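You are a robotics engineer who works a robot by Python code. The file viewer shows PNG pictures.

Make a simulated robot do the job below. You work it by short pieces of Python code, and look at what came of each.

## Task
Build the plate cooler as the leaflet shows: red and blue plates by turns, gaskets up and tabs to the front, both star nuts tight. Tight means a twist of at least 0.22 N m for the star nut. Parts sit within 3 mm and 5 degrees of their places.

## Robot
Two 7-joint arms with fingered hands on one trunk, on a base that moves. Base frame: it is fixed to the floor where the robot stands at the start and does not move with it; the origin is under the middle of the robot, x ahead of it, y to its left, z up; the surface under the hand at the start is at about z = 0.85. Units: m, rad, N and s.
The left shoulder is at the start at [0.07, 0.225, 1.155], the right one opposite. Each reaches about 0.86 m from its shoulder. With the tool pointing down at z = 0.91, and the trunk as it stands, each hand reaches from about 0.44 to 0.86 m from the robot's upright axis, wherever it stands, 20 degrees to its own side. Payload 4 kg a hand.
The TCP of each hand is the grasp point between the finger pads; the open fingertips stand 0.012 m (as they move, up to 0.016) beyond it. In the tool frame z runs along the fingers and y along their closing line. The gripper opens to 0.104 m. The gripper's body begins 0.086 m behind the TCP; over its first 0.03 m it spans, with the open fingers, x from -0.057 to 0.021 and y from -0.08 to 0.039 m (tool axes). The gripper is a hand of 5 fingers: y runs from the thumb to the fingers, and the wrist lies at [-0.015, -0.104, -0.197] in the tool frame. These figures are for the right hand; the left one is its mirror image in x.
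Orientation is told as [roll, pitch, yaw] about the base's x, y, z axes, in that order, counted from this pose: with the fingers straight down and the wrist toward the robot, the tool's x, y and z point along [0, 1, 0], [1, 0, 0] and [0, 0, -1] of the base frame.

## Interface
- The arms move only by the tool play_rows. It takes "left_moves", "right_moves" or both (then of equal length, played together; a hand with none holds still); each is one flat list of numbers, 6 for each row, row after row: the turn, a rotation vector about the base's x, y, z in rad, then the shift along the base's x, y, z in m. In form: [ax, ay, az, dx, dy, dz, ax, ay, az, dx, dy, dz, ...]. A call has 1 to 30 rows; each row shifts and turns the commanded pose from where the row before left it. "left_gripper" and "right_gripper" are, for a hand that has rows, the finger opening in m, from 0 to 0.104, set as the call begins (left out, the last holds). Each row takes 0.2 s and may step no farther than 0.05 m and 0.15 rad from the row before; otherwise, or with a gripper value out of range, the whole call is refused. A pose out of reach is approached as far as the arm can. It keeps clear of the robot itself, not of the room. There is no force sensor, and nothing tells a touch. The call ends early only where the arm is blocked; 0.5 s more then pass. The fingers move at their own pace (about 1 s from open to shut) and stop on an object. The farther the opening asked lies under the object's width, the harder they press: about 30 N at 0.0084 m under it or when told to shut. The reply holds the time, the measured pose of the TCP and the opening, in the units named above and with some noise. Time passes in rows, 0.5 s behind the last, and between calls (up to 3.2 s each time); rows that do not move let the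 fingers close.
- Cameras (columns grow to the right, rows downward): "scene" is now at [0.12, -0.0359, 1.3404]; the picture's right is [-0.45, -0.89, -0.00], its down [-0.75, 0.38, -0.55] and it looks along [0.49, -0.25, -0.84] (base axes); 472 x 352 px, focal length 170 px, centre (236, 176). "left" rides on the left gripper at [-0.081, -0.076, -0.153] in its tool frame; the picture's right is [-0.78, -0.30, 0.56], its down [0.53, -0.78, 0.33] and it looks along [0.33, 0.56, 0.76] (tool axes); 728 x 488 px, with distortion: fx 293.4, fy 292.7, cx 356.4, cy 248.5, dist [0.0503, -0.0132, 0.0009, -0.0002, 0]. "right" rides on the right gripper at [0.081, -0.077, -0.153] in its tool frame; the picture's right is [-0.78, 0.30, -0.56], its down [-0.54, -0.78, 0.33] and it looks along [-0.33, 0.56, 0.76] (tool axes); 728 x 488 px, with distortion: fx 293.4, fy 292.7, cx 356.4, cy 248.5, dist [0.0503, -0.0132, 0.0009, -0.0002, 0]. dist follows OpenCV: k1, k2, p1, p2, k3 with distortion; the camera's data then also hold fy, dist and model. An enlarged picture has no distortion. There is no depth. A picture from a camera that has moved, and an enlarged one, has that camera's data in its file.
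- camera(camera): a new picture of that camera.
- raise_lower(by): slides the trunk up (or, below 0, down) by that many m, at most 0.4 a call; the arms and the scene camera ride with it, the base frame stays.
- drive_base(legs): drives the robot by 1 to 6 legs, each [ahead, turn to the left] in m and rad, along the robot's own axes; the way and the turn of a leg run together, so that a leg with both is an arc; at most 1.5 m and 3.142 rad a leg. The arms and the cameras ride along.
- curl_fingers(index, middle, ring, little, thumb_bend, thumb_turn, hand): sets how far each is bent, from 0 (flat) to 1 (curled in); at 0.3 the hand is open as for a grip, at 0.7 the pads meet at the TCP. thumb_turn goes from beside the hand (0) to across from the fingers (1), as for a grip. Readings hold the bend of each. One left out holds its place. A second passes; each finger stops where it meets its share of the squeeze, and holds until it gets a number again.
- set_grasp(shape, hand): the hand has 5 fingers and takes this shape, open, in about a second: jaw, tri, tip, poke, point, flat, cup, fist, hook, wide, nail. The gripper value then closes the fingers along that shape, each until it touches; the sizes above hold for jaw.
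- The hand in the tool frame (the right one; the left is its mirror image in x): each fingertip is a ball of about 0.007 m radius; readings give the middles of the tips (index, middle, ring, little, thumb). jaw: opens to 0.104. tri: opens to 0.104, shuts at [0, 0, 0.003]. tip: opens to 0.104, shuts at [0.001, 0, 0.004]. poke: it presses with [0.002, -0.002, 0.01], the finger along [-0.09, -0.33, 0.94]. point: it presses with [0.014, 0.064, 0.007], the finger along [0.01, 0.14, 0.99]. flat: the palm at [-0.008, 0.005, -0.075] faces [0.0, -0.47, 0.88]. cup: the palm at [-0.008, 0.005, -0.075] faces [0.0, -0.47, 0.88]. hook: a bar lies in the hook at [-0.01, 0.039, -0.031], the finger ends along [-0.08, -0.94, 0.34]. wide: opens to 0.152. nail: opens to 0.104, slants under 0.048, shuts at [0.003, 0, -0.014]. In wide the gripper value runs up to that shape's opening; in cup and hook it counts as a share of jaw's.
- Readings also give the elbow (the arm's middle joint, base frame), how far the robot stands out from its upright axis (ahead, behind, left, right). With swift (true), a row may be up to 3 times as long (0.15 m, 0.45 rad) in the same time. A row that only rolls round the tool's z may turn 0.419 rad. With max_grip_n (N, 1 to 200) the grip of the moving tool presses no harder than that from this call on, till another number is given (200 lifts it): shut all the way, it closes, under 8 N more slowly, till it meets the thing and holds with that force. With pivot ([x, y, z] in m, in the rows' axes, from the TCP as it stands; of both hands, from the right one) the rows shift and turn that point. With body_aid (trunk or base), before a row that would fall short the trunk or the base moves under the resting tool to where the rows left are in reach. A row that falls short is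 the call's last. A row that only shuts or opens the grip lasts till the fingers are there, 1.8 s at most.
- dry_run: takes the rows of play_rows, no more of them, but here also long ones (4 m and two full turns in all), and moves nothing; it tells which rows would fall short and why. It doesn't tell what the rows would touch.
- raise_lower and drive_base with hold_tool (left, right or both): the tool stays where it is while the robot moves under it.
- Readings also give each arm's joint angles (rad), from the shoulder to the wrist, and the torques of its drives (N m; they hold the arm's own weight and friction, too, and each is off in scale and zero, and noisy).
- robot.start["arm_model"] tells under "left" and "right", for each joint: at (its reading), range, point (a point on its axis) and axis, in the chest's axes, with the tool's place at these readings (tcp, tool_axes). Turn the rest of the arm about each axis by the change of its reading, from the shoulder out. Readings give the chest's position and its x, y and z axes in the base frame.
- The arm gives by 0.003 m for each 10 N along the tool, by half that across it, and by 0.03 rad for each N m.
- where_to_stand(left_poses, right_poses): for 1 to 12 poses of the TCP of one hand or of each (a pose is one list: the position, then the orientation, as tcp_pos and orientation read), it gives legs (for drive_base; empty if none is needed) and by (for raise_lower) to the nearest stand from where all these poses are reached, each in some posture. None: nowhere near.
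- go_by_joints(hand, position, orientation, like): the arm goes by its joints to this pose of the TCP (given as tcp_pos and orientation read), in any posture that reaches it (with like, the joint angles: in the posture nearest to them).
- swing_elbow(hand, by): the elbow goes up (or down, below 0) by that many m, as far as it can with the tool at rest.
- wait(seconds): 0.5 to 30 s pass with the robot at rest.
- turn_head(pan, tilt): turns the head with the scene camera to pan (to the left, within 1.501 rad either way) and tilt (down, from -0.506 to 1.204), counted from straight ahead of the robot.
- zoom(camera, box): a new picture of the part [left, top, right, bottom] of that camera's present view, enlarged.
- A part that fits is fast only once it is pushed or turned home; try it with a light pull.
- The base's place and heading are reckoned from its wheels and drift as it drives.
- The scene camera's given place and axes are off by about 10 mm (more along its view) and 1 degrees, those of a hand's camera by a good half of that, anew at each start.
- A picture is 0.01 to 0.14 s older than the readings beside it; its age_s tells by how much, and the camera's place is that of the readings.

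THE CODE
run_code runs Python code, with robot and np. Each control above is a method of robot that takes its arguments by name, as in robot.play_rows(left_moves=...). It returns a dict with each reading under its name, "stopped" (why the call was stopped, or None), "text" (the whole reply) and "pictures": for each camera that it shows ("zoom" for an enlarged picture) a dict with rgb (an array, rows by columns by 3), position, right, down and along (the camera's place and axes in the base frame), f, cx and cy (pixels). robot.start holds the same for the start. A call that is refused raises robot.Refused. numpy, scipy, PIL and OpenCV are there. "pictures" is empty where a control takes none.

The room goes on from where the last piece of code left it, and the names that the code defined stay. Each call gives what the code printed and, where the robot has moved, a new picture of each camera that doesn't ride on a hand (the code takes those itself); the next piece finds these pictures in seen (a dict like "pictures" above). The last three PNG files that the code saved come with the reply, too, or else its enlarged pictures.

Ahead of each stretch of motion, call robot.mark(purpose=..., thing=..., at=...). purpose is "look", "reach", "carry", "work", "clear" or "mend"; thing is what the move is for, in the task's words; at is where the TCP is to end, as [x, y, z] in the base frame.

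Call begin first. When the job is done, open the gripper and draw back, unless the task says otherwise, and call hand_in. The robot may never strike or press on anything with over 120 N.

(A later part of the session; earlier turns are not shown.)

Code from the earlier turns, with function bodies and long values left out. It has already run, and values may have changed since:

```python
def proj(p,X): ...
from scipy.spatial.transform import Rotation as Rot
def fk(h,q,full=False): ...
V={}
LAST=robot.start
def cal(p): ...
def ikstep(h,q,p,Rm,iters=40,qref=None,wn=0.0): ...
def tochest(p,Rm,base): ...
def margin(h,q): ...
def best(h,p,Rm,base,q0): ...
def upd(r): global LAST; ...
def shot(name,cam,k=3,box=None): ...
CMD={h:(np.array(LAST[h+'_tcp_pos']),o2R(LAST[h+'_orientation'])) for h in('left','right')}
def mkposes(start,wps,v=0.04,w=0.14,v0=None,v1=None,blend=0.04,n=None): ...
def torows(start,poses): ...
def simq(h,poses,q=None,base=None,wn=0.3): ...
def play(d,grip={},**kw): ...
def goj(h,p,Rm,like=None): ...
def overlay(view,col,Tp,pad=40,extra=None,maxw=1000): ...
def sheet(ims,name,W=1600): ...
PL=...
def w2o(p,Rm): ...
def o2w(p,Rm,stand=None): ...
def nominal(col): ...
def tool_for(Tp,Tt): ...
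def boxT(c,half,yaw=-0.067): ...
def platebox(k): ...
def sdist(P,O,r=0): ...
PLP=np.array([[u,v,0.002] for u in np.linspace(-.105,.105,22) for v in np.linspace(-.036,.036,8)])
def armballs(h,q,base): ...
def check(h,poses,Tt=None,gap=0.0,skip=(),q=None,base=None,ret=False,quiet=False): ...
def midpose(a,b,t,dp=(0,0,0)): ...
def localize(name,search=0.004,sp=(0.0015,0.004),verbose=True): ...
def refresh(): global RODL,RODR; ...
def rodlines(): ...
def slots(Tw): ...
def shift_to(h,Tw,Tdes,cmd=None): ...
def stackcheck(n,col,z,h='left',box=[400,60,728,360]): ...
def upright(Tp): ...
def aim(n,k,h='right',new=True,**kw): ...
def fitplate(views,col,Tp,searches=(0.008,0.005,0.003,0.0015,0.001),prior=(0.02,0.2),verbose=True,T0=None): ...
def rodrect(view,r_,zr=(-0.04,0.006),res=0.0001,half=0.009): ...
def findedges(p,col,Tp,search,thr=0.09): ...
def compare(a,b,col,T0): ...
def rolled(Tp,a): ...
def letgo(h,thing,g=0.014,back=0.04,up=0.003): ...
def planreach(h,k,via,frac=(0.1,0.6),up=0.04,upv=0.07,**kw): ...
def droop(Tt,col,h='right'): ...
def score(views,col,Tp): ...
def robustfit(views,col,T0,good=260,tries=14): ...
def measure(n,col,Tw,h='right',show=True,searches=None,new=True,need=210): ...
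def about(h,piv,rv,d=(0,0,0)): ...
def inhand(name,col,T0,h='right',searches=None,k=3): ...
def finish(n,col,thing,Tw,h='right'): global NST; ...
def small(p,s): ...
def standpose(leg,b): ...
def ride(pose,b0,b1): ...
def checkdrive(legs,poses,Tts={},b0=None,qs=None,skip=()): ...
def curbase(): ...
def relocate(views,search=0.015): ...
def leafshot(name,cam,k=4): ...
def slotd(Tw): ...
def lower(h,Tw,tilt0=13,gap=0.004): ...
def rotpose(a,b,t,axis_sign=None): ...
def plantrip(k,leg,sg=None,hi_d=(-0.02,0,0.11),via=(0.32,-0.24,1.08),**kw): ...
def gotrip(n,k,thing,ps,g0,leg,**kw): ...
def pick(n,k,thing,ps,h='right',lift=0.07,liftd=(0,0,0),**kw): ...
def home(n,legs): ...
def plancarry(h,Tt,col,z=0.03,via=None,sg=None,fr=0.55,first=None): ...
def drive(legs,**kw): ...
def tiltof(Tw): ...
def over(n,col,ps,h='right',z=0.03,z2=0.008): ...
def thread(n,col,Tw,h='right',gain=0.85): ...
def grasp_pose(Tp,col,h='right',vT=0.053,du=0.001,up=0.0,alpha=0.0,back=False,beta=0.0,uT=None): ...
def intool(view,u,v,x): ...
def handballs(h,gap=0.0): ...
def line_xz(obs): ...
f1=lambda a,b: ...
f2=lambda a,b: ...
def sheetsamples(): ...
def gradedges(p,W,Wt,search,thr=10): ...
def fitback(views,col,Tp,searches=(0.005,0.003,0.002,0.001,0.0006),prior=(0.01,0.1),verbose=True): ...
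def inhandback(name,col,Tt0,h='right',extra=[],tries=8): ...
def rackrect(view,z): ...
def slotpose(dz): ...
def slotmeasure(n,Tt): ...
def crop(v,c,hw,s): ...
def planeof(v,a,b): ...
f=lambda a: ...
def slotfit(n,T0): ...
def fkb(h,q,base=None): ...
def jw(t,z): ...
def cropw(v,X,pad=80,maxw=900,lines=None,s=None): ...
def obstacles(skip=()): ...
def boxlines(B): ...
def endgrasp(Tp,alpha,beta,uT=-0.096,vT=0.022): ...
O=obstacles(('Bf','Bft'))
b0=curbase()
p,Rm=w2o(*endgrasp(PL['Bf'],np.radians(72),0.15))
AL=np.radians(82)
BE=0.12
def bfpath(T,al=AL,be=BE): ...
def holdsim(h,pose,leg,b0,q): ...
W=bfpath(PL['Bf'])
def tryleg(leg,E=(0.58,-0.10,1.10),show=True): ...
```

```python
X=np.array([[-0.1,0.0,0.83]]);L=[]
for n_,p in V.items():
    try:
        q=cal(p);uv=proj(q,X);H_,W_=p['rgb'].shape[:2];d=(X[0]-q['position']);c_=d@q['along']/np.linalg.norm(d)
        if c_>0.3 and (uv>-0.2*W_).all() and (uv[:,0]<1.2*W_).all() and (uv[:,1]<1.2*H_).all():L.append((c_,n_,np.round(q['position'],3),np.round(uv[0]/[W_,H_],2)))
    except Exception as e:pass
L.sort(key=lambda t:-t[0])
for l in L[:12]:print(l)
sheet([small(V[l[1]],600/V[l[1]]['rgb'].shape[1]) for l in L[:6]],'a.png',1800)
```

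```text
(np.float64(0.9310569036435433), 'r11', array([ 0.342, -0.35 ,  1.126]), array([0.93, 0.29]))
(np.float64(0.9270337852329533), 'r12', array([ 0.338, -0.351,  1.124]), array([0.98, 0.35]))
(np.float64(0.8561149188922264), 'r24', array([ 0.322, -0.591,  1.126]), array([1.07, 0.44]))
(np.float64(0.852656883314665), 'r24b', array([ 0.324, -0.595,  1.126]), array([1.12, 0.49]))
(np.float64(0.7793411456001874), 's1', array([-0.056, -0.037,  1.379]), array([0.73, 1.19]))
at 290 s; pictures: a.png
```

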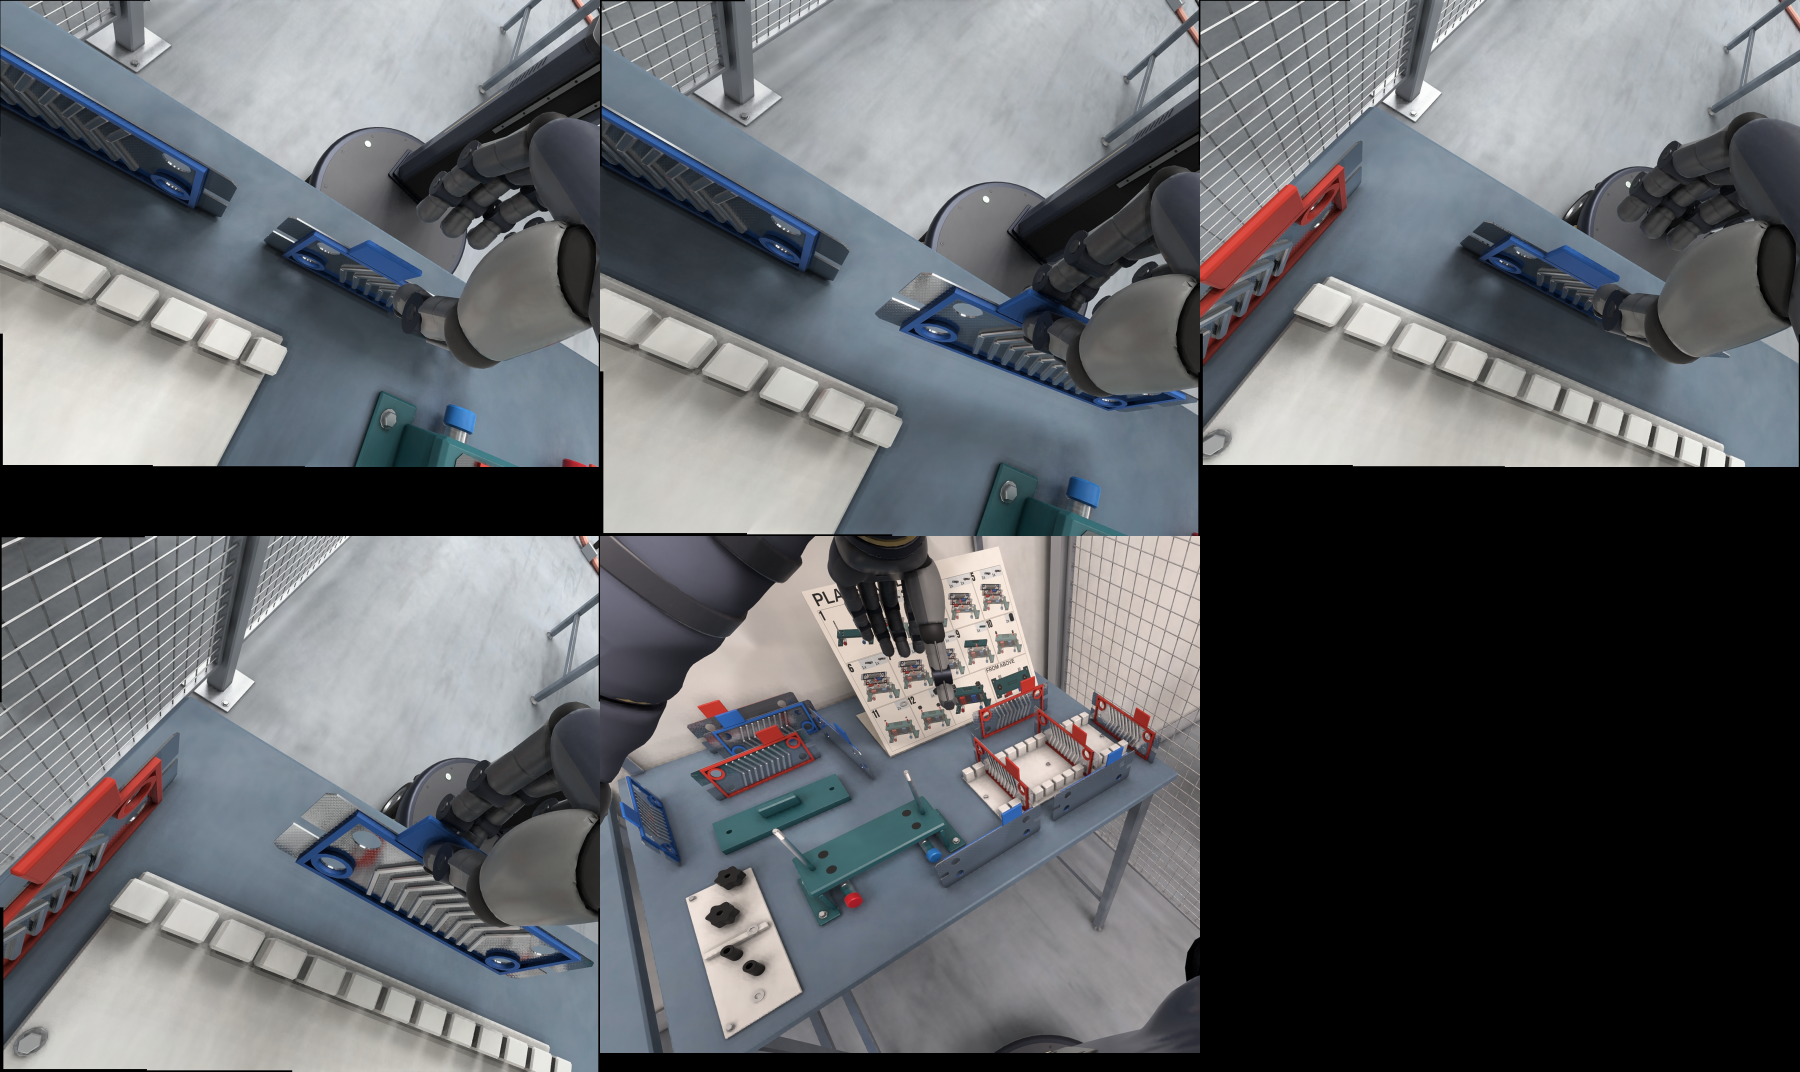

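```python
def tryleg(leg,E=(0.72,-0.07,1.06),fr=0.7):
    b0=curbase();b1=standpose([leg],b0);W=bfpath(PL['Bf'])
    E1=(np.array(E),midpose(ride(CMD['left'],b0,b1),W[1],fr)[1]);P0=ride(E1,b1,b0)
    ps0=mkposes(CMD['left'],[P0]);print(leg,np.round(b1,3),'P0',np.round(P0[0],3))
    q=check('left',ps0,None,gap=0.018)
    checkdrive([leg],{'left':P0},qs={'left':q})
    ent=(W[1][0]+[-0.035,0.07,0.04],W[1][1])
    ps=mkposes(E1,[ent]+W[1:],blend=0.06)
    w_,qs=check('left',ps,None,gap=0.018,skip=('Bf','Bft'),q=q,base=b1,ret=True)
    print('   elbow',np.round(armballs('left',qs[-1][0],b1)[0,:3],3));return ps0,ps,qs,b1
for leg in[(0.21,-0.45),(0.21,-0.55),(0.2,-0.65),(0.22,-0.5)]:
    for fr in (0.4,0.7):tryleg(leg,fr=fr)
```

```text
(0.21, -0.45) [ 0.031 -0.075 -0.711  1.196] P0 [0.465 0.327 1.06 ]
rows 7 near: []
  ik err max 0.0000 margin 0.42 q end [-0.02  1.19  0.3   1.48  2.22 -1.01 -0.4 ]
drive near: [] left ends [ 0.72 -0.07  1.06]
rows 15 near: [('arm', 'rodL', -44, 11), ('arm', 'stack', -41, 10), ('arm', 'base', -22, 10), ('arm', 'tray', 2, 7), ('hand', 'wall', 3, 14), ('arm', 'covh', 7, 10), ('hand', 'table', 9, 14), ('hand', 'foot', 10, 14), ('arm', 'tabs1', 16, 11)]
  ik err max 0.0000 margin 0.57 q end [ 0.78  0.26  0.33  0.6   1.57 -0.54 -0.23]
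   elbow [ 0.47  -0.035  0.985]
(0.21, -0.45) [ 0.031 -0.075 -0.711  1.196] P0 [0.465 0.327 1.06 ]
rows 11 near: []
  ik err max 0.0000 margin 0.52 q end [-0.17  0.9   0.56  1.69  1.92 -0.82  0.15]
drive near: [('left', 'arm', 'tray', 60, 1.0)] left ends [ 0.72 -0.07  1.06]
rows 12 near: [('arm', 'rodL', -44, 7), ('arm', 'stack', -41, 7), ('arm', 'base', -20, 7), ('arm', 'tray', 2, 4), ('hand', 'wall', 3, 11), ('arm', 'covh', 7, 7), ('hand', 'table', 9, 10), ('hand', 'foot', 10, 11), ('arm', 'tabs1', 16, 8)]
  ik err max 0.0000 margin 0.57 q end [ 0.78  0.26  0.33  0.6   1.58 -0.54 -0.23]
   elbow [ 0.47  -0.035  0.985]
(0.21, -0.55) [ 0.025 -0.084 -0.811  1.196] P0 [0.432 0.397 1.06 ]
rows 9 near: []
  ik err max 0.0000 margin 0.01 q end [ 1.99  1.75 -2.08  1.42  2.83 -0.95 -0.82]
drive near: [] left ends [ 0.72 -0.07  1.06]
rows 15 near: [('hand', 'wall', 3, 14), ('hand', 'table', 9, 14), ('hand', 'foot', 10, 14), ('arm', 'table', 18, 13), ('hand', 'leaf', 18, 14), ('hand', 'rib', 22, 14)]
  ik err max 0.0823 margin 0.03 q end [ 1.03  0.83 -1.57  0.75  1.32  0.45  1.74]
   elbow [0.544 0.033 1.076]
(0.21, -0.55) [ 0.025 -0.084 -0.811  1.196] P0 [0.432 0.397 1.06 ]
rows 11 near: []
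  ik err max 0.0000 margin 0.02 q end [ 2.43  2.07 -2.32  1.66  2.47 -0.66 -0.22]
drive near: [] left ends [ 0.72 -0.07  1.06]
rows 12 near: [('hand', 'wall', 3, 11), ('hand', 'table', 9, 10), ('hand', 'foot', 10, 11), ('arm', 'table', 18, 10), ('hand', 'leaf', 18, 11), ('hand', 'rib', 22, 11)]
  ik err max 0.0724 margin 0.04 q end [ 1.02  0.83 -1.53  0.75  1.28  0.44  1.75]
   elbow [0.543 0.034 1.073]
(0.2, -0.65) [ 0.01  -0.087 -0.911  1.196] P0 [0.401 0.465 1.06 ]
rows 10 near: []
  ik err max 0.0000 margin 0.06 q end [ 2.16  1.86 -2.13  1.29  2.71 -1.14 -0.79]
drive near: [] left ends [ 0.72 -0.07  1.06]
rows 15 near: [('arm', 'tray', -10, 12), ('hand', 'wall', 3, 14), ('hand', 'table', 9, 14), ('hand', 'foot', 10, 14), ('arm', 'base', 12, 14), ('arm', 'stack', 17, 14), ('hand', 'leaf', 18, 14), ('arm', 'table', 20, 12), ('hand', 'rib', 22, 14)]
  ik err max 0.1851 margin 0.00 q end [ 2.97  2.55 -2.56  1.6   1.43 -0.49  0.64]
   elbow [0.366 0.139 0.93 ]
(0.2, -0.65) [ 0.01  -0.087 -0.911  1.196] P0 [0.401 0.465 1.06 ]
rows 12 near: []
  ik err max 0.0000 margin 0.02 q end [ 2.44  2.2  -2.17  1.57  2.38 -0.83 -0.2 ]
drive near: [] left ends [ 0.72 -0.07  1.06]
rows 12 near: [('arm', 'tray', -9, 8), ('hand', 'wall', 3, 11), ('hand', 'table', 9, 10), ('hand', 'foot', 10, 11), ('arm', 'base', 18, 11), ('hand', 'leaf', 18, 11), ('arm', 'table', 20, 8), ('arm', 'stack', 22, 11), ('hand', 'rib', 22, 11)]
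  ik err max 0.1955 margin 0.01 q end [ 2.96  2.55 -2.52  1.61  1.44 -0.55  0.63]
   elbow [0.364 0.141 0.931]
(0.22, -0.5) [ 0.036 -0.085 -0.761  1.196] P0 [0.439 0.362 1.06 ]
rows 8 near: []
  ik err max 0.0000 margin 0.00 q end [ 1.9   1.71 -2.03  1.49  2.86 -0.87 -0.81]
drive near: [] left ends [ 0.72 -0.07  1.06]
rows 15 near: [('hand', 'wall', 3, 14), ('hand', 'table', 9, 14), ('hand', 'foot', 10, 14), ('arm', 'table', 18, 13), ('hand', 'leaf', 18, 14), ('hand', 'rib', 22, 14)]
  ik err max 0.0862 margin 0.00 q end [ 1.03  0.79 -1.53  0.77  1.31  0.42  1.68]
   elbow [0.548 0.043 1.07 ]
(0.22, -0.5) [ 0.036 -0.085 -0.761  1.196] P0 [0.439 0.362 1.06 ]
rows 11 near: []
  ik err max 0.0000 margin 0.00 q end [ 2.42  2.01 -2.39  1.71  2.53 -0.58 -0.24]
drive near: [] left ends [ 0.72 -0.07  1.06]
rows 12 near: [('hand', 'wall', 3, 11), ('hand', 'table', 9, 10), ('hand', 'foot', 10, 11), ('arm', 'table', 18, 10), ('hand', 'leaf', 18, 11), ('hand', 'rib', 22, 11)]
  ik err max 0.0747 margin 0.04 q end [ 1.03  0.79 -1.53  0.77  1.31  0.42  1.68]
   elbow [0.548 0.043 1.07 ]
at 290 s; pictures: none, as the robot has not moved
```

```python
def swivel(h,pose,base,q,zt):
    """walk the null space till the elbow stands at height zt"""
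    pc,Rc=tochest(*pose,base);q,e=ikstep(h,q,pc,Rc,40)
    for i in range(80):
        pp,RR,pts,axs=fk(h,q,True);J=np.vstack([np.cross(axs,pp-pts).T,0.3*axs.T]);nv=np.linalg.svd(J)[2][-1]
        dz=sum(nv[j]*np.cross(axs[j],pts[3]-pts[j])[2] for j in range(3));err=zt-(pts[3][2]+base[3])
        if abs(err)<1e-3 or abs(dz)<2e-3:break
        q,e=ikstep(h,q+nv*np.clip(err/dz,-0.1,0.1),pc,Rc,8)
    return q,e
LEG=(0.21,-0.5);b0=curbase();b1=standpose([LEG],b0);W=bfpath(PL['Bf'])
E1=(W[1][0]+[-0.04,0.11,0.075],Rot.from_rotvec([0,0,0.05]).as_matrix()@W[1][1]);P0=ride(E1,b1,b0);print(E1[0],P0[0],np.round(b1,3))
O=obstacles(('Bf','Bft'))
for zt in(1.04,1.07,1.10,1.13):
    qg,e=swivel('left',W[3],b1,np.array([1.05,0.7,-1.5,0.7,1.2,0.42,1.8]),zt);A=armballs('left',qg,b1);dd=sdist(A[:,:3],O,A[:,3])
    qr,e2=swivel('left',E1,b1,qg,zt+0.03)
    print(zt,'grasp',np.round(qg,2),round(e,4),[(k,round(v*1e3)) for k,v in sorted(dd.items(),key=lambda kv:kv[1])[:3]],'ready',np.round(qr,2),round(e2,4))
```

```text
[ 0.8322 -0.0844  0.9946] [0.5546 0.4034 0.9946] [ 0.028 -0.08  -0.761  1.196]
1.04 grasp [ 0.9   0.71 -1.1   0.68  0.71  0.33  1.98] 0.0 [('table', 18), ('rodL', 27), ('cover', 50)] ready [-0.16  1.18  0.03  1.42  0.07  0.2   2.58] 0.0
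1.07 grasp [ 1.06  0.74 -1.57  0.68  1.25  0.44  1.78] 0.0 [('table', 18), ('rodL', 48), ('cover', 55)] ready [-0.15  1.29 -0.11  1.42  0.67  0.24  2.1 ] 0.0
1.1 grasp [ 1.23  0.71 -2.09  0.68  1.68  0.58  1.75] 0.0 [('table', 18), ('cover', 60), ('foot', 64)] ready [-0.04  1.39 -0.35  1.42  1.05  0.33  1.83] 0.0
1.13 grasp [ 1.36  0.61 -2.57  0.68  2.02  0.72  1.81] 0.0 [('table', 18), ('leaf', 62), ('cover', 64)] ready [ 0.49  1.48 -1.01  1.42  1.29  0.44  1.71] 0.0
at 290 s; pictures: none, as the robot has not moved
```

```python
qL=np.array(LAST['left_joint angles'])
for LEG in[(0.22,-0.4),(0.215,-0.45),(0.21,-0.5)]:
  b1=standpose([LEG],b0)
  for dE in([-0.03,0.06,0.05],[-0.03,0.03,0.04]):
    E1=(W[1][0]+dE,Rot.from_rotvec([0,0,0.05]).as_matrix()@W[1][1]);P0=ride(E1,b1,b0)
    ps0=mkposes(CMD['left'],[P0]);qs0=simq('left',ps0,wn=0.1);q=qs0[-1][0]
    ps=mkposes(E1,W[1:],blend=0.04);qs=simq('left',ps,q,b1,wn=0.1)
    print(LEG,dE,np.round(b1,3),'P0',np.round(P0[0],3),'ready',np.round(q,2),'elb',np.round(armballs('left',q,b1)[0,:3],2),'grasp',np.round(qs[-1][0],2),round(qs[-1][1],4),'elb',np.round(armballs('left',qs[-1][0],b1)[0,:3],3))
```

```text
(0.22, -0.4) [-0.03, 0.06, 0.05] [ 0.042 -0.075 -0.661  1.196] P0 [0.606 0.279 0.97 ] ready [ 0.27  0.9  -0.21  1.35  2.07 -0.19  0.31] elb [0.45 0.21 1.  ] grasp [ 0.77  0.3  -0.01  0.62  1.89 -0.42 -0.24] 0.0 elb [ 0.48  -0.007  0.984]
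(0.22, -0.4) [-0.03, 0.03, 0.04] [ 0.042 -0.075 -0.661  1.196] P0 [0.618 0.251 0.96 ] ready [ 0.35  0.86 -0.3   1.32  2.03 -0.14  0.33] elb [0.46 0.2  1.  ] grasp [ 0.77  0.3   0.    0.62  1.88 -0.43 -0.24] 0.0 elb [ 0.48  -0.007  0.984]
(0.215, -0.45) [-0.03, 0.06, 0.05] [ 0.035 -0.078 -0.711  1.196] P0 [0.598 0.322 0.97 ] ready [ 0.18  0.91 -0.09  1.35  2.11 -0.22  0.26] elb [0.45 0.21 1.  ] grasp [ 0.73  0.36  0.02  0.66  1.88 -0.43 -0.21] 0.0 elb [ 0.479 -0.009  0.98 ]
(0.215, -0.45) [-0.03, 0.03, 0.04] [ 0.035 -0.078 -0.711  1.196] P0 [0.611 0.295 0.96 ] ready [ 0.26  0.88 -0.19  1.32  2.08 -0.17  0.28] elb [0.46 0.19 0.99] grasp [ 0.73  0.36  0.03  0.66  1.88 -0.43 -0.21] 0.0 elb [ 0.478 -0.009  0.98 ]
(0.21, -0.5) [-0.03, 0.06, 0.05] [ 0.028 -0.08  -0.761  1.196] P0 [0.587 0.364 0.97 ] ready [ 0.09  0.92  0.03  1.34  2.15 -0.25  0.22] elb [0.44 0.2  1.  ] grasp [ 0.69  0.41  0.06  0.68  1.88 -0.44 -0.19] 0.0 elb [ 0.477 -0.012  0.977]
(0.21, -0.5) [-0.03, 0.03, 0.04] [ 0.028 -0.08  -0.761  1.196] P0 [0.602 0.338 0.96 ] ready [ 0.17  0.89 -0.07  1.32  2.12 -0.2   0.23] elb [0.45 0.18 0.99] grasp [ 0.69  0.41  0.07  0.68  1.88 -0.44 -0.19] 0.0 elb [ 0.477 -0.012  0.977]
at 290 s; pictures: none, as the robot has not moved
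```

```python
for LEG in[(0.22,-0.4),(0.215,-0.45)]:
  b1=standpose([LEG],b0)
  E1=(W[1][0]+[-0.03,0.03,0.04],Rot.from_rotvec([0,0,0.05]).as_matrix()@W[1][1]);P0=ride(E1,b1,b0)
  qg,e=swivel('left',W[3],b1,np.array([1.05,0.7,-1.5,0.7,1.2,0.42,1.8]),1.08)
  for zt in(1.10,1.13,1.16):
    qr,e2=swivel('left',E1,b1,simq('left',mkposes(W[3],[W[2],W[1],E1]),qg,b1,wn=0.0)[-1][0],zt)
    for wn in(0.0,0.3):
        ps=mkposes(E1,W[1:],blend=0.04);qs=simq('left',ps,qr,b1,wn=wn)
        dm=min(min(v for k,v in sdist(armballs('left',q_,b1)[:,:3],O,armballs('left',q_,b1)[:,3]).items() if k!='table') for q_,_ in qs)
        print(LEG,zt,wn,'ready',np.round(qr,2),'grasp',np.round(qs[-1][0],2),'elb',np.round(armballs('left',qs[-1][0],b1)[0,:3],3),'clear %.3f'%dm)
```

```text
(0.22, -0.4) 1.1 0.0 ready [ 0.87  1.14 -1.29  1.32  1.53  0.32  1.33] grasp [ 1.06  0.59 -1.5   0.62  1.12  0.39  1.81] elb [0.535 0.037 1.059] clear 0.042
(0.22, -0.4) 1.1 0.3 ready [ 0.87  1.14 -1.29  1.32  1.53  0.32  1.33] grasp [ 1.04  0.58 -1.42  0.62  1.03  0.37  1.84] elb [0.533 0.038 1.054] clear 0.038
(0.22, -0.4) 1.13 0.0 ready [ 1.14  1.15 -1.69  1.32  1.67  0.44  1.34] grasp [ 1.15  0.58 -1.78  0.62  1.39  0.46  1.76] elb [0.542 0.03  1.075] clear 0.052
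(0.22, -0.4) 1.13 0.3 ready [ 1.14  1.15 -1.69  1.32  1.67  0.44  1.34] grasp [ 1.07  0.59 -1.51  0.62  1.12  0.39  1.81] elb [0.536 0.037 1.059] clear 0.042
(0.22, -0.4) 1.16 0.0 ready [ 1.4   1.11 -2.08  1.32  1.79  0.56  1.38] grasp [ 1.24  0.55 -2.08  0.62  1.66  0.55  1.75] elb [0.547 0.019 1.092] clear 0.059
(0.22, -0.4) 1.16 0.3 ready [ 1.4   1.11 -2.08  1.32  1.79  0.56  1.38] grasp [ 1.08  0.59 -1.56  0.62  1.18  0.4   1.79] elb [0.537 0.036 1.063] clear 0.044
(0.215, -0.45) 1.1 0.0 ready [ 0.74  1.19 -1.15  1.32  1.46  0.32  1.4 ] grasp [ 1.01  0.66 -1.39  0.66  1.03  0.37  1.84] elb [0.534 0.038 1.055] clear 0.038
(0.215, -0.45) 1.1 0.3 ready [ 0.74  1.19 -1.15  1.32  1.46  0.32  1.4 ] grasp [ 1.    0.66 -1.36  0.66  0.99  0.37  1.85] elb [0.533 0.038 1.053] clear 0.037
(0.215, -0.45) 1.13 0.0 ready [ 1.05  1.22 -1.59  1.32  1.61  0.44  1.39] grasp [ 1.11  0.66 -1.68  0.66  1.33  0.45  1.76] elb [0.541 0.032 1.073] clear 0.051
(0.215, -0.45) 1.13 0.3 ready [ 1.05  1.22 -1.59  1.32  1.61  0.44  1.39] grasp [ 1.04  0.66 -1.47  0.66  1.12  0.39  1.81] elb [0.536 0.036 1.06 ] clear 0.042
(0.215, -0.45) 1.16 0.0 ready [ 1.38  1.19 -2.06  1.32  1.74  0.57  1.42] grasp [ 1.23  0.64 -2.06  0.66  1.65  0.55  1.74] elb [0.548 0.018 1.095] clear 0.060
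(0.215, -0.45) 1.16 0.3 ready [ 1.38  1.19 -2.06  1.32  1.74  0.57  1.42] grasp [ 1.06  0.67 -1.54  0.66  1.2   0.41  1.79] elb [0.538 0.035 1.065] clear 0.045
at 290 s; pictures: none, as the robot has not moved
```

```python
LEG=(0.22,-0.4);b1=standpose([LEG],b0)
E1=(W[1][0]+[-0.03,0.03,0.04],Rot.from_rotvec([0,0,0.05]).as_matrix()@W[1][1]);P0=ride(E1,b1,b0)
qg,e=swivel('left',W[3],b1,np.array([1.05,0.7,-1.5,0.7,1.2,0.42,1.8]),1.08)
QR,e2=swivel('left',E1,b1,simq('left',mkposes(W[3],[W[2],W[1],E1]),qg,b1,wn=0.0)[-1][0],1.14);print(np.round(QR,2))
jp=[fkb('left',qL*(1-t)+QR*t) for t in np.linspace(0,1,9)];print(np.round([p for p,_ in jp],3))
def hoT(P,psi,lean=0.0,pitch=0.0):
    u=np.array([np.cos(psi),np.sin(psi),0]);v=np.array([0,0,1.]);Rm=np.stack([u,v,np.cross(u,v)],1)
    Rm=Rm@Rot.from_rotvec([0,0,pitch]).as_matrix()@Rot.from_rotvec([lean,0,0]).as_matrix()
    return Rm,np.array(P)-Rm@[-0.045,0.053,0.002]     # P: tab pinch point
def hands_clear(pl,pr,gl=0.0,gr=0.034):
    A=handballs('left',gl);B=handballs('right',gr);a=A[:,:3]@pl[1].T+pl[0];b=B[:,:3]@pr[1].T+pr[0]
    return float((np.linalg.norm(a[:,None]-b[None],axis=2)-A[:,None,3]-B[None,:,3]).min())
qRr=np.array(LAST['right_joint angles']);O=obstacles(('Bf','Bft'));res=[]
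for P in[(0.50,0.10,1.02),(0.45,0.12,1.05),(0.52,0.05,1.05),(0.42,0.0,1.14),(0.5,-0.05,1.10),(0.48,0.15,1.0),(0.55,0.1,1.0)]:
  for psi in(0,-0.3,-0.6,-0.9):
    for lean in(0,0.3):
      for pitch in(0,0.3):
        T=hoT(P,psi,lean,pitch);pl=w2o(*endgrasp(T,AL,BE));pr=w2o(*grasp_pose(T,'blue'))
        ql,el=best('left',*pl,b0,QR);qr,er=best('right',*pr,b0,np.array([1.7,0.1,-1.6,1.0,-1.2,1.6,1.0]))
        if el>1e-3 or er>1e-3:continue
        A=np.vstack([armballs('left',ql,b0),armballs('right',qr,b0)]);da=min(sdist(A[:,:3],O,A[:,3]).values())
        dp=min(sdist(PLP@T[0].T+T[1],O).values())
        res.append((min(margin('left',ql),margin('right',qr)),np.abs(qr-qRr).sum(),np.abs(ql-QR).sum(),hands_clear(pl,pr),da,dp,P,psi,lean,pitch,ql,qr))
res.sort(key=lambda r:r[1]+0.5*r[2]-6*min(r[0],0.3))
for r_ in res[:14]:print(np.round(r_[:6],3),r_[6:10],np.round(r_[10],1),np.round(r_[11],1))
```

```text
[ 1.23  1.14 -1.82  1.32  1.71  0.48  1.35]
[[0.473 0.154 1.081]
 [0.502 0.143 1.059]
 [0.532 0.14  1.037]
 [0.559 0.144 1.015]
 [0.583 0.155 0.996]
 [0.602 0.174 0.98 ]
 [0.615 0.197 0.969]
 [0.62  0.223 0.962]
 [0.618 0.251 0.96 ]]
[0.301 3.718 6.231 0.035 0.042 0.055] ((0.5, -0.05, 1.1), -0.3, 0, 0.3) [ 0.4 -0.1 -0.7  1.6  1.7  1.4 -0.3] [ 1.7  0.  -1.6  0.9 -1.2  1.   2.3]
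[0.344 3.879 6.342 0.035 0.013 0.061] ((0.5, -0.05, 1.1), -0.3, 0.3, 0.3) [ 0.4 -0.1 -0.7  1.6  1.5  1.4 -0.4] [ 1.6  0.2 -1.5  1.  -1.   0.8  2.1]
[ 0.301  3.928  6.268  0.035 -0.003  0.069] ((0.52, 0.05, 1.05), -0.3, 0.3, 0.3) [ 0.2  0.1 -0.5  1.6  1.5  1.2 -0.2] [ 1.6 -0.1 -1.5  0.8 -1.1  0.8  2.1]
[0.309 3.984 6.905 0.035 0.074 0.055] ((0.5, -0.05, 1.1), -0.3, 0.3, 0) [ 0.4 -0.1 -0.6  1.8  1.7  1.4 -0.9] [ 1.6  0.  -1.5  0.6 -0.8  1.1  2.1]
[ 0.243  3.99   6.349  0.035 -0.004  0.041] ((0.5, 0.1, 1.02), -0.3, 0.3, 0.3) [ 0.1  0.2 -0.4  1.7  1.5  1.2 -0.1] [ 1.5 -0.2 -1.6  0.9 -1.1  0.6  2.2]
[0.248 3.73  7.243 0.035 0.026 0.071] ((0.45, 0.12, 1.05), 0, 0.3, 0.3) [ 0.  -0.  -0.4  1.8  1.3  1.4 -0.3] [ 1.5 -0.2 -1.5  0.9 -1.   0.9  1.9]
[0.126 3.488 6.34  0.035 0.029 0.054] ((0.5, -0.05, 1.1), 0, 0, 0.3) [ 0.5 -0.3 -0.6  1.3  1.5  1.7 -0.2] [ 1.7 -0.  -1.5  0.7 -1.1  1.2  1.9]
[0.18  3.953 6.34  0.035 0.049 0.057] ((0.5, -0.05, 1.1), -0.6, 0, 0.3) [ 0.3  0.1 -0.6  1.9  1.9  1.2 -0.4] [ 1.8  0.1 -1.7  1.1 -1.4  0.9  2.8]
[0.327 4.326 7.08  0.035 0.128 0.031] ((0.42, 0.0, 1.14), -0.3, 0, 0.3) [ 0.2 -0.1 -0.7  2.   1.6  1.4 -0.5] [ 2.   0.1 -1.8  1.3 -1.   0.8  2.6]
[0.225 3.741 7.444 0.035 0.079 0.032] ((0.42, 0.0, 1.14), 0, 0.3, 0.3) [ 0.3 -0.2 -0.7  1.7  1.2  1.6 -0.6] [ 1.7  0.2 -1.5  1.2 -0.8  1.   2. ]
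[ 0.162  3.748  6.691  0.035 -0.005  0.055] ((0.5, -0.05, 1.1), 0, 0.3, 0.3) [ 0.5 -0.2 -0.6  1.3  1.3  1.7 -0.4] [ 1.6  0.  -1.4  0.6 -0.9  1.2  1.7]
[0.298 4.553 6.828 0.035 0.031 0.071] ((0.45, 0.12, 1.05), -0.3, 0.3, 0.3) [-0.1  0.2 -0.4  2.   1.5  1.2 -0.2] [ 1.8 -0.1 -1.9  1.2 -0.9  0.4  2.4]
[0.461 5.07  5.861 0.035 0.022 0.069] ((0.5, -0.05, 1.1), -0.6, 0.3, 0.3) [ 0.3  0.2 -0.7  1.8  1.7  1.2 -0.3] [ 2.   0.2 -2.   1.3 -0.9  0.4  2.5]
[0.345 4.22  7.615 0.035 0.102 0.055] ((0.5, -0.05, 1.1), -0.6, 0, 0) [ 0.3 -0.  -0.5  2.   2.2  1.3 -0.9] [ 1.8 -0.1 -1.6  0.7 -1.   1.1  2.6]
at 290 s; pictures: none, as the robot has not moved
```

```python
res=[];BL=handballs('left',0.0)
for P in[(0.50,0.08,1.10),(0.52,0.05,1.10),(0.5,0.0,1.13),(0.54,0.1,1.08),(0.48,0.1,1.12)]:
  for psi in(-0.35,-0.5,-0.65):
    for lean in(0.15,0.3):
      for pitch in(0.1,0.3):
        T=hoT(P,psi,lean,pitch);pl=w2o(*endgrasp(T,AL,BE));pr=w2o(*grasp_pose(T,'blue'))
        qr,er=best('right',*pr,b0,np.array([1.7,0.1,-1.6,1.0,-1.2,1.6,1.0]))
        if er>1e-3:continue
        qs=simq('left',mkposes(P0,[pl],v=0.08,w=0.2),QR,b0,wn=0.2);ql,el=qs[-1]
        if el>1e-3:continue
        pw=o2w(*pl);A=np.vstack([armballs('left',ql,b0),armballs('right',qr,b0),np.c_[BL[:,:3]@pw[1].T+pw[0],BL[:,3]]]);da=min(sdist(A[:,:3],O,A[:,3]).values())
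        dp=min(sdist(PLP@T[0].T+T[1],O).values())
        res.append((min(min(margin('left',q_) for q_,_ in qs),margin('right',qr)),np.abs(qr-qRr).sum(),np.abs(ql-QR).sum(),hands_clear(pl,pr),da,dp,P,psi,lean,pitch,ql,qr))
res.sort(key=lambda r:r[1]+0.5*r[2]-8*min(r[0],0.3)-60*min(r[4],0.04))
for r_ in res[:10]:print(np.round(r_[:6],3),r_[6:10],np.round(r_[10],1),np.round(r_[11],1))
```

```text
[0.223 4.421 5.316 0.035 0.042 0.093] ((0.5, 0.08, 1.1), -0.5, 0.15, 0.3) [ 0.7  0.8 -1.2  2.   2.3  1.7  0. ] [ 1.8 -0.2 -1.7  0.9 -1.3  0.7  2.7]
[0.264 4.467 5.618 0.035 0.037 0.096] ((0.52, 0.05, 1.1), -0.5, 0.3, 0.1) [ 0.8  0.7 -1.3  2.   2.4  1.7 -0.3] [ 1.7 -0.1 -1.6  0.8 -0.9  0.8  2.4]
[0.288 5.253 5.071 0.035 0.052 0.103] ((0.52, 0.05, 1.1), -0.65, 0.3, 0.1) [ 0.9  0.9 -1.4  2.1  2.4  1.6 -0.1] [ 1.9 -0.1 -1.9  0.9 -0.8  0.5  2.6]
[0.286 5.029 5.283 0.035 0.037 0.106] ((0.5, 0.08, 1.1), -0.5, 0.3, 0.3) [ 0.7  0.8 -1.2  2.   2.1  1.7 -0.1] [ 1.9 -0.1 -1.9  1.  -0.9  0.4  2.6]
[0.232 4.721 5.597 0.035 0.068 0.11 ] ((0.5, 0.08, 1.1), -0.5, 0.3, 0.1) [ 0.8  0.9 -1.3  2.1  2.4  1.8 -0.3] [ 1.8 -0.1 -1.8  0.9 -0.8  0.7  2.5]
[0.197 4.684 5.184 0.035 0.054 0.09 ] ((0.52, 0.05, 1.1), -0.65, 0.15, 0.1) [ 0.9  0.9 -1.4  2.1  2.6  1.6 -0.1] [ 1.8 -0.2 -1.7  0.7 -1.1  0.8  2.7]
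[0.194 4.44  5.851 0.035 0.055 0.116] ((0.48, 0.1, 1.12), -0.35, 0.3, 0.3) [ 0.6  0.7 -1.1  2.   2.   1.8 -0.3] [ 1.8 -0.1 -1.7  1.  -1.   0.6  2.4]
[0.283 5.361 5.621 0.035 0.045 0.08 ] ((0.5, 0.0, 1.13), -0.65, 0.3, 0.1) [ 0.9  0.7 -1.3  2.1  2.4  1.7 -0.3] [ 2.   0.  -2.   1.1 -0.6  0.5  2.5]
[0.192 4.443 6.024 0.035 0.042 0.072] ((0.5, 0.0, 1.13), -0.5, 0.3, 0.1) [ 0.8  0.6 -1.2  2.   2.3  1.8 -0.5] [ 1.8  0.1 -1.7  1.  -0.8  0.7  2.4]
[0.183 4.824 5.411 0.035 0.076 0.111] ((0.48, 0.1, 1.12), -0.5, 0.15, 0.3) [ 0.7  0.9 -1.3  2.1  2.3  1.8 -0. ] [ 1.9 -0.2 -1.8  1.  -1.2  0.7  2.8]
at 290 s; pictures: none, as the robot has not moved
```

```python
HP=dict(P=(0.52,0.06,1.10),psi=-0.5,lean=0.25,pitch=0.1)
Th=hoT(**HP);prH=w2o(*grasp_pose(Th,'blue'));c=CMD['right']
SB=(np.array([0.34,-0.17,1.13]),midpose(c,prH,0.6)[1])
psR=mkposes(c,[(c[0]+[-0.005,-0.01,0.06],midpose(c,prH,0.1)[1]),SB],blend=0.06)
qR1=check('right',psR,None,gap=0.034);print(robot.dry_run(right_moves=torows(c,psR).ravel().tolist())['text'].split('\n')[0])
checkdrive([LEG],{'right':SB,'left':P0},qs={'right':qR1,'left':QR})
robot.mark(purpose='reach',thing='blue plate 6',at=W[3][0].tolist())
r=upd(robot.set_grasp(shape='tri',hand='left'));print(r['left_fingertips'],r['left_bend'],r['left_finger_gap'])
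shot('l78','left',1,[0,0,728,488]);sheet([V['l78']['rgb']],'a.png')
```

```text
rows 12 near: [('hand', 'tabs1', 34, 0)]
  ik err max 0.0000 margin 0.41 q end [ 1.83  0.62 -1.47  1.76 -1.32  1.25  2.11]
every row is in reach
drive near: [('left', 'hand', 'wall', 24, 1.0), ('left', 'hand', 'tray', 42, 0.25), ('left', 'arm', 'tray', 43, 0.42), ('left', 'arm', 'covh', 50, 0.83), ('left', 'hand', 'covh', 51, 0.83), ('left', 'hand', 'cover', 54, 0.5), ('left', 'arm', 'cover', 58, 0.75), ('left', 'hand', 'table', 62, 0.08)] left ends [ 0.84 -0.16  0.96]
[[-0.0086, 0.0581, 0.003], [0.0092, 0.0593, 0.0041], [0.025, -0.007, -0.0525], [0.0362, -0.0089, -0.0572], [0.0003, -0.059, 0.0024]] [0.31, 0.3, 0.94, 0.93, 0.3, 0.97] 0.1022
at 291 s; pictures: scene, a.png
```

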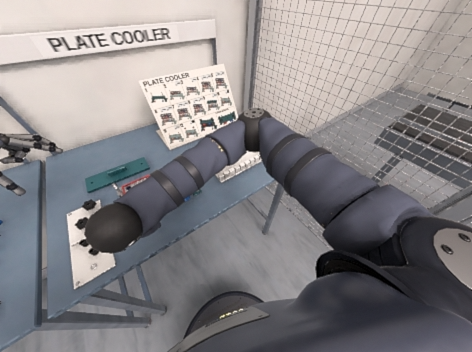

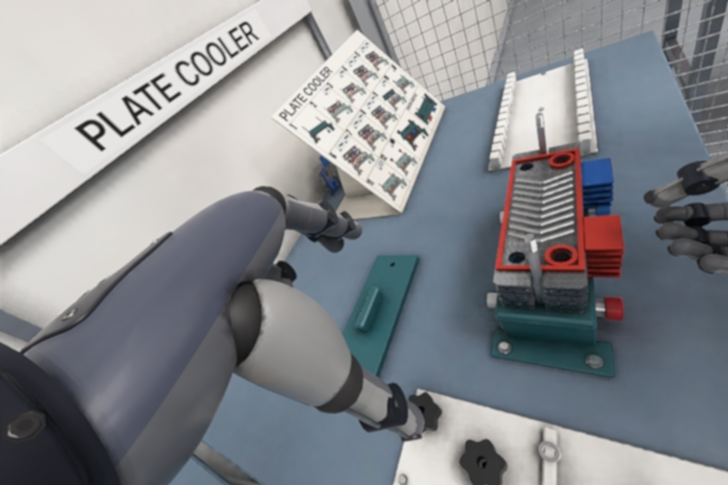

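```python
play({'right':psR,'left':[CMD['left']]*len(psR)},{'right':0.034,'left':0.018})
print(LAST['left_fingertips'],LAST['left_bend'])
r=goj('left',P0[0],P0[1],like=QR);print(r['left_elbow'],r['chest position'],r['stands out'])
checkdrive([LEG],{'right':CMD['right'],'left':CMD['left']})
shot('l79','left',2,[0,0,728,488]);sheet([V['l79']['rgb']],'a.png')
```

```text
right rows 12 p [ 0.3409 -0.1695  1.1284] err [ 0.9  0.5 -1.6] [0.007 0.004 0.003] gap 0.0304 q [1.496, 0.515, -1.023, 1.754, -1.562, 1.562, 2.145]
left rows 12 p [0.4732 0.154  1.0795] err [ 1.5  0.3 -1.8] [ 0.    -0.001  0.001] gap 0.018 q [1.025, 1.112, -0.703, 1.597, 1.88, -1.126, -0.396]
["left joints allow a turn about the tool's z of: [2.269, -3.665]", "right joints allow a turn about the tool's z of: [1.222, -5.411]"]
[[-0.0093, 0.0156, 0.0043], [0.0091, 0.0154, 0.0037], [0.025, -0.0077, -0.0552], [0.0351, -0.0079, -0.0613], [-0.0002, -0.0171, 0.0035]] [0.63, 0.63, 0.95, 0.96, 0.63, 1.0]
left p [0.6177 0.2526 0.959 ] err [-0.3  1.3 -0.6] [0.001 0.001 0.001] q [1.218, 1.14, -1.81, 1.314, 1.707, 0.478, 1.354] 296.8
[0.1851, 0.4653, 1.1384] [-0.1539, 0.022, 1.1969] [0.714, 0.27, 0.582, 0.45]
drive near: [('left', 'hand', 'wall', 24, 1.0), ('left', 'arm', 'tray', 42, 0.42), ('left', 'hand', 'tray', 42, 0.25), ('left', 'arm', 'covh', 50, 0.83), ('left', 'hand', 'covh', 51, 0.83), ('left', 'hand', 'cover', 54, 0.5), ('left', 'arm', 'cover', 57, 0.75), ('left', 'hand', 'table', 62, 0.08)] left ends [ 0.84 -0.16  0.96]
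at 297 s; pictures: scene, a.png
```

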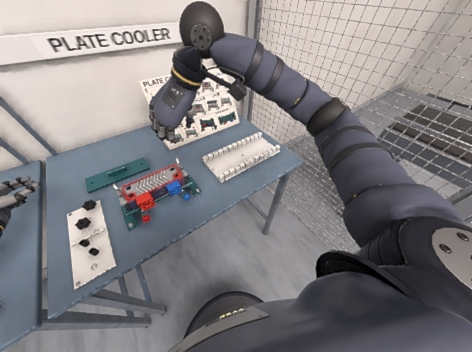

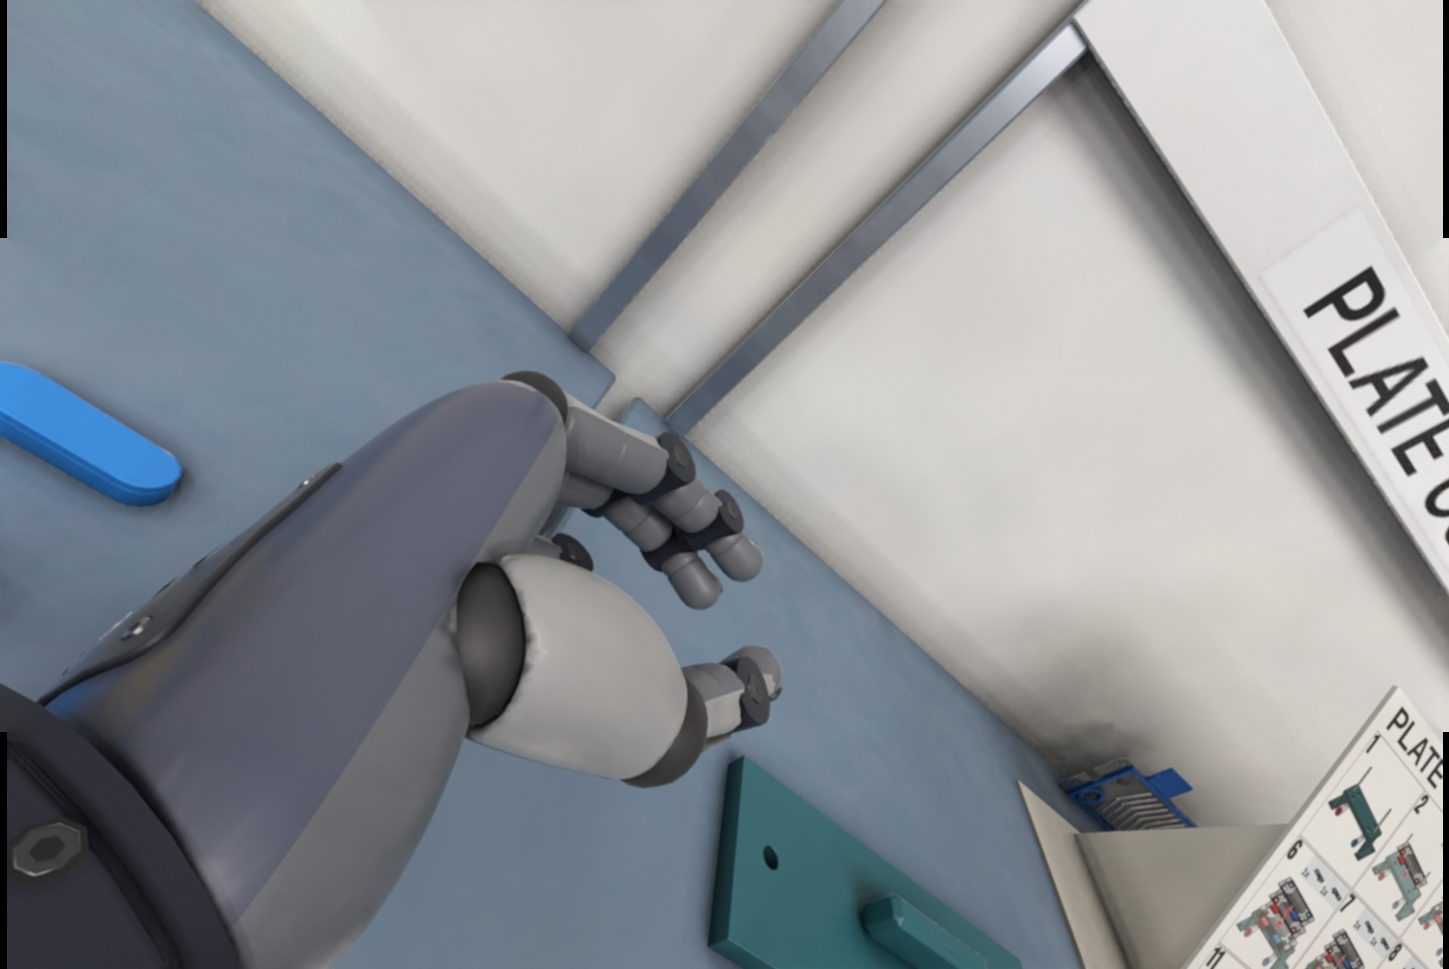

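```python
shot('l79c','left',4,[330,300,728,488]);localize('l79c')
drive([LEG])
print(LAST['robot x, y, heading'],LAST['time_s'],LAST['left_elbow'])
leafshot('s80','scene');shot('l80','left',3,[280,100,728,488]);shot('r80','right',2,[0,0,728,488])
relocate(['s80','r80','l80'])
sheet([small(V['l80'],0.8),small(V['r80'],0.5)],'a.png',1900)
```

```text
l79c marks 1 near ['cvHL'] med px 0.03 d [ 0.7  0.1 -0.1 -0.4  1.4 -0.8]
left cmd-meas [ 0.8 -0.4  0.4] right cmd-meas [-1.   0.2  2.1] base [0.0406, -0.0761, -0.66] [ 0.0402 -0.0753 -0.6577  1.1974]
[0.0406, -0.0761, -0.66] 298.9 [0.5237, 0.2018, 1.1368]
stand [ -0.0671  -4.4659 -25.3788] [('s80', 67), ('r80', 24)] med 0.04
at 299 s; pictures: scene, a.png
```

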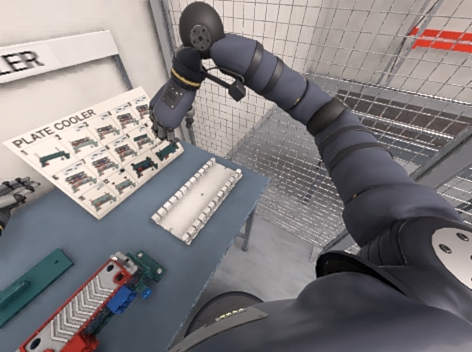

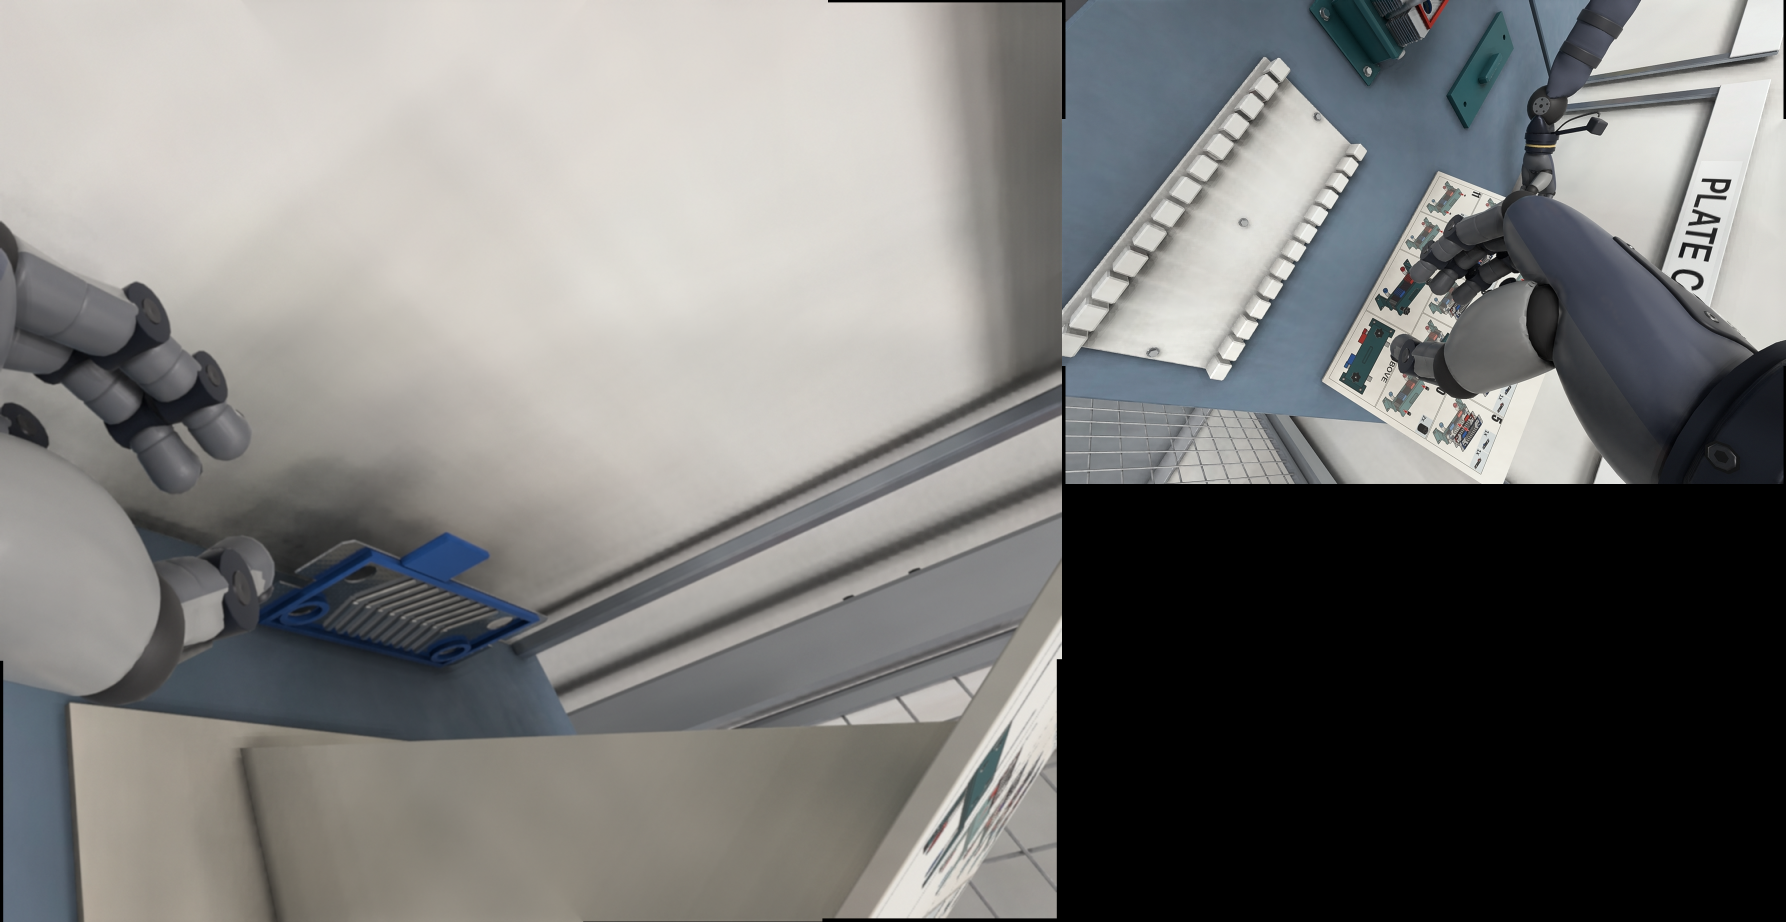

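```python
shot('l80z','left',6,[370,290,560,400]);V['l80z']['d']=V['l80']['d'].copy()
Tb=fitplate(['l80z'],'blue',PL['Bf'],searches=(0.006,0.004,0.002,0.001,0.0006),prior=(np.array([0.005,0.005,0.0005]),np.array([0.001,0.001,0.01])))
print('diff',(Tb[1]-PL['Bf'][1])*1e3)
O=obstacles()
wl=[np.array([[0.9412+0.066*y,y,0.8505] for y in(-0.2,-0.66)])]
ln=boxlines(O['rib'])+boxlines(O['foot'])+boxlines(O['leaf'])+wl
sheet([overlay('l80z','blue',Tb,60,wl,maxw=900),cropw('l80',[[0.93,-0.25,0.85],[0.78,-0.22,1.11],[0.78,-0.22,0.85],[0.9,-0.66,0.95]],40,900,ln)],'a.png',1900)
```

```text
fit blue n [215] med mm 0.06 inl 174 c [ 0.8668 -0.4342  0.885 ] u [-0.0647 -0.9979  0.0002] v [-0.0004  0.0003  1.    ]
diff [ 0.4409 -1.2314 -0.557 ]
l80 origin [ 47 378] scale 0.7031
at 299 s; pictures: a.png
```

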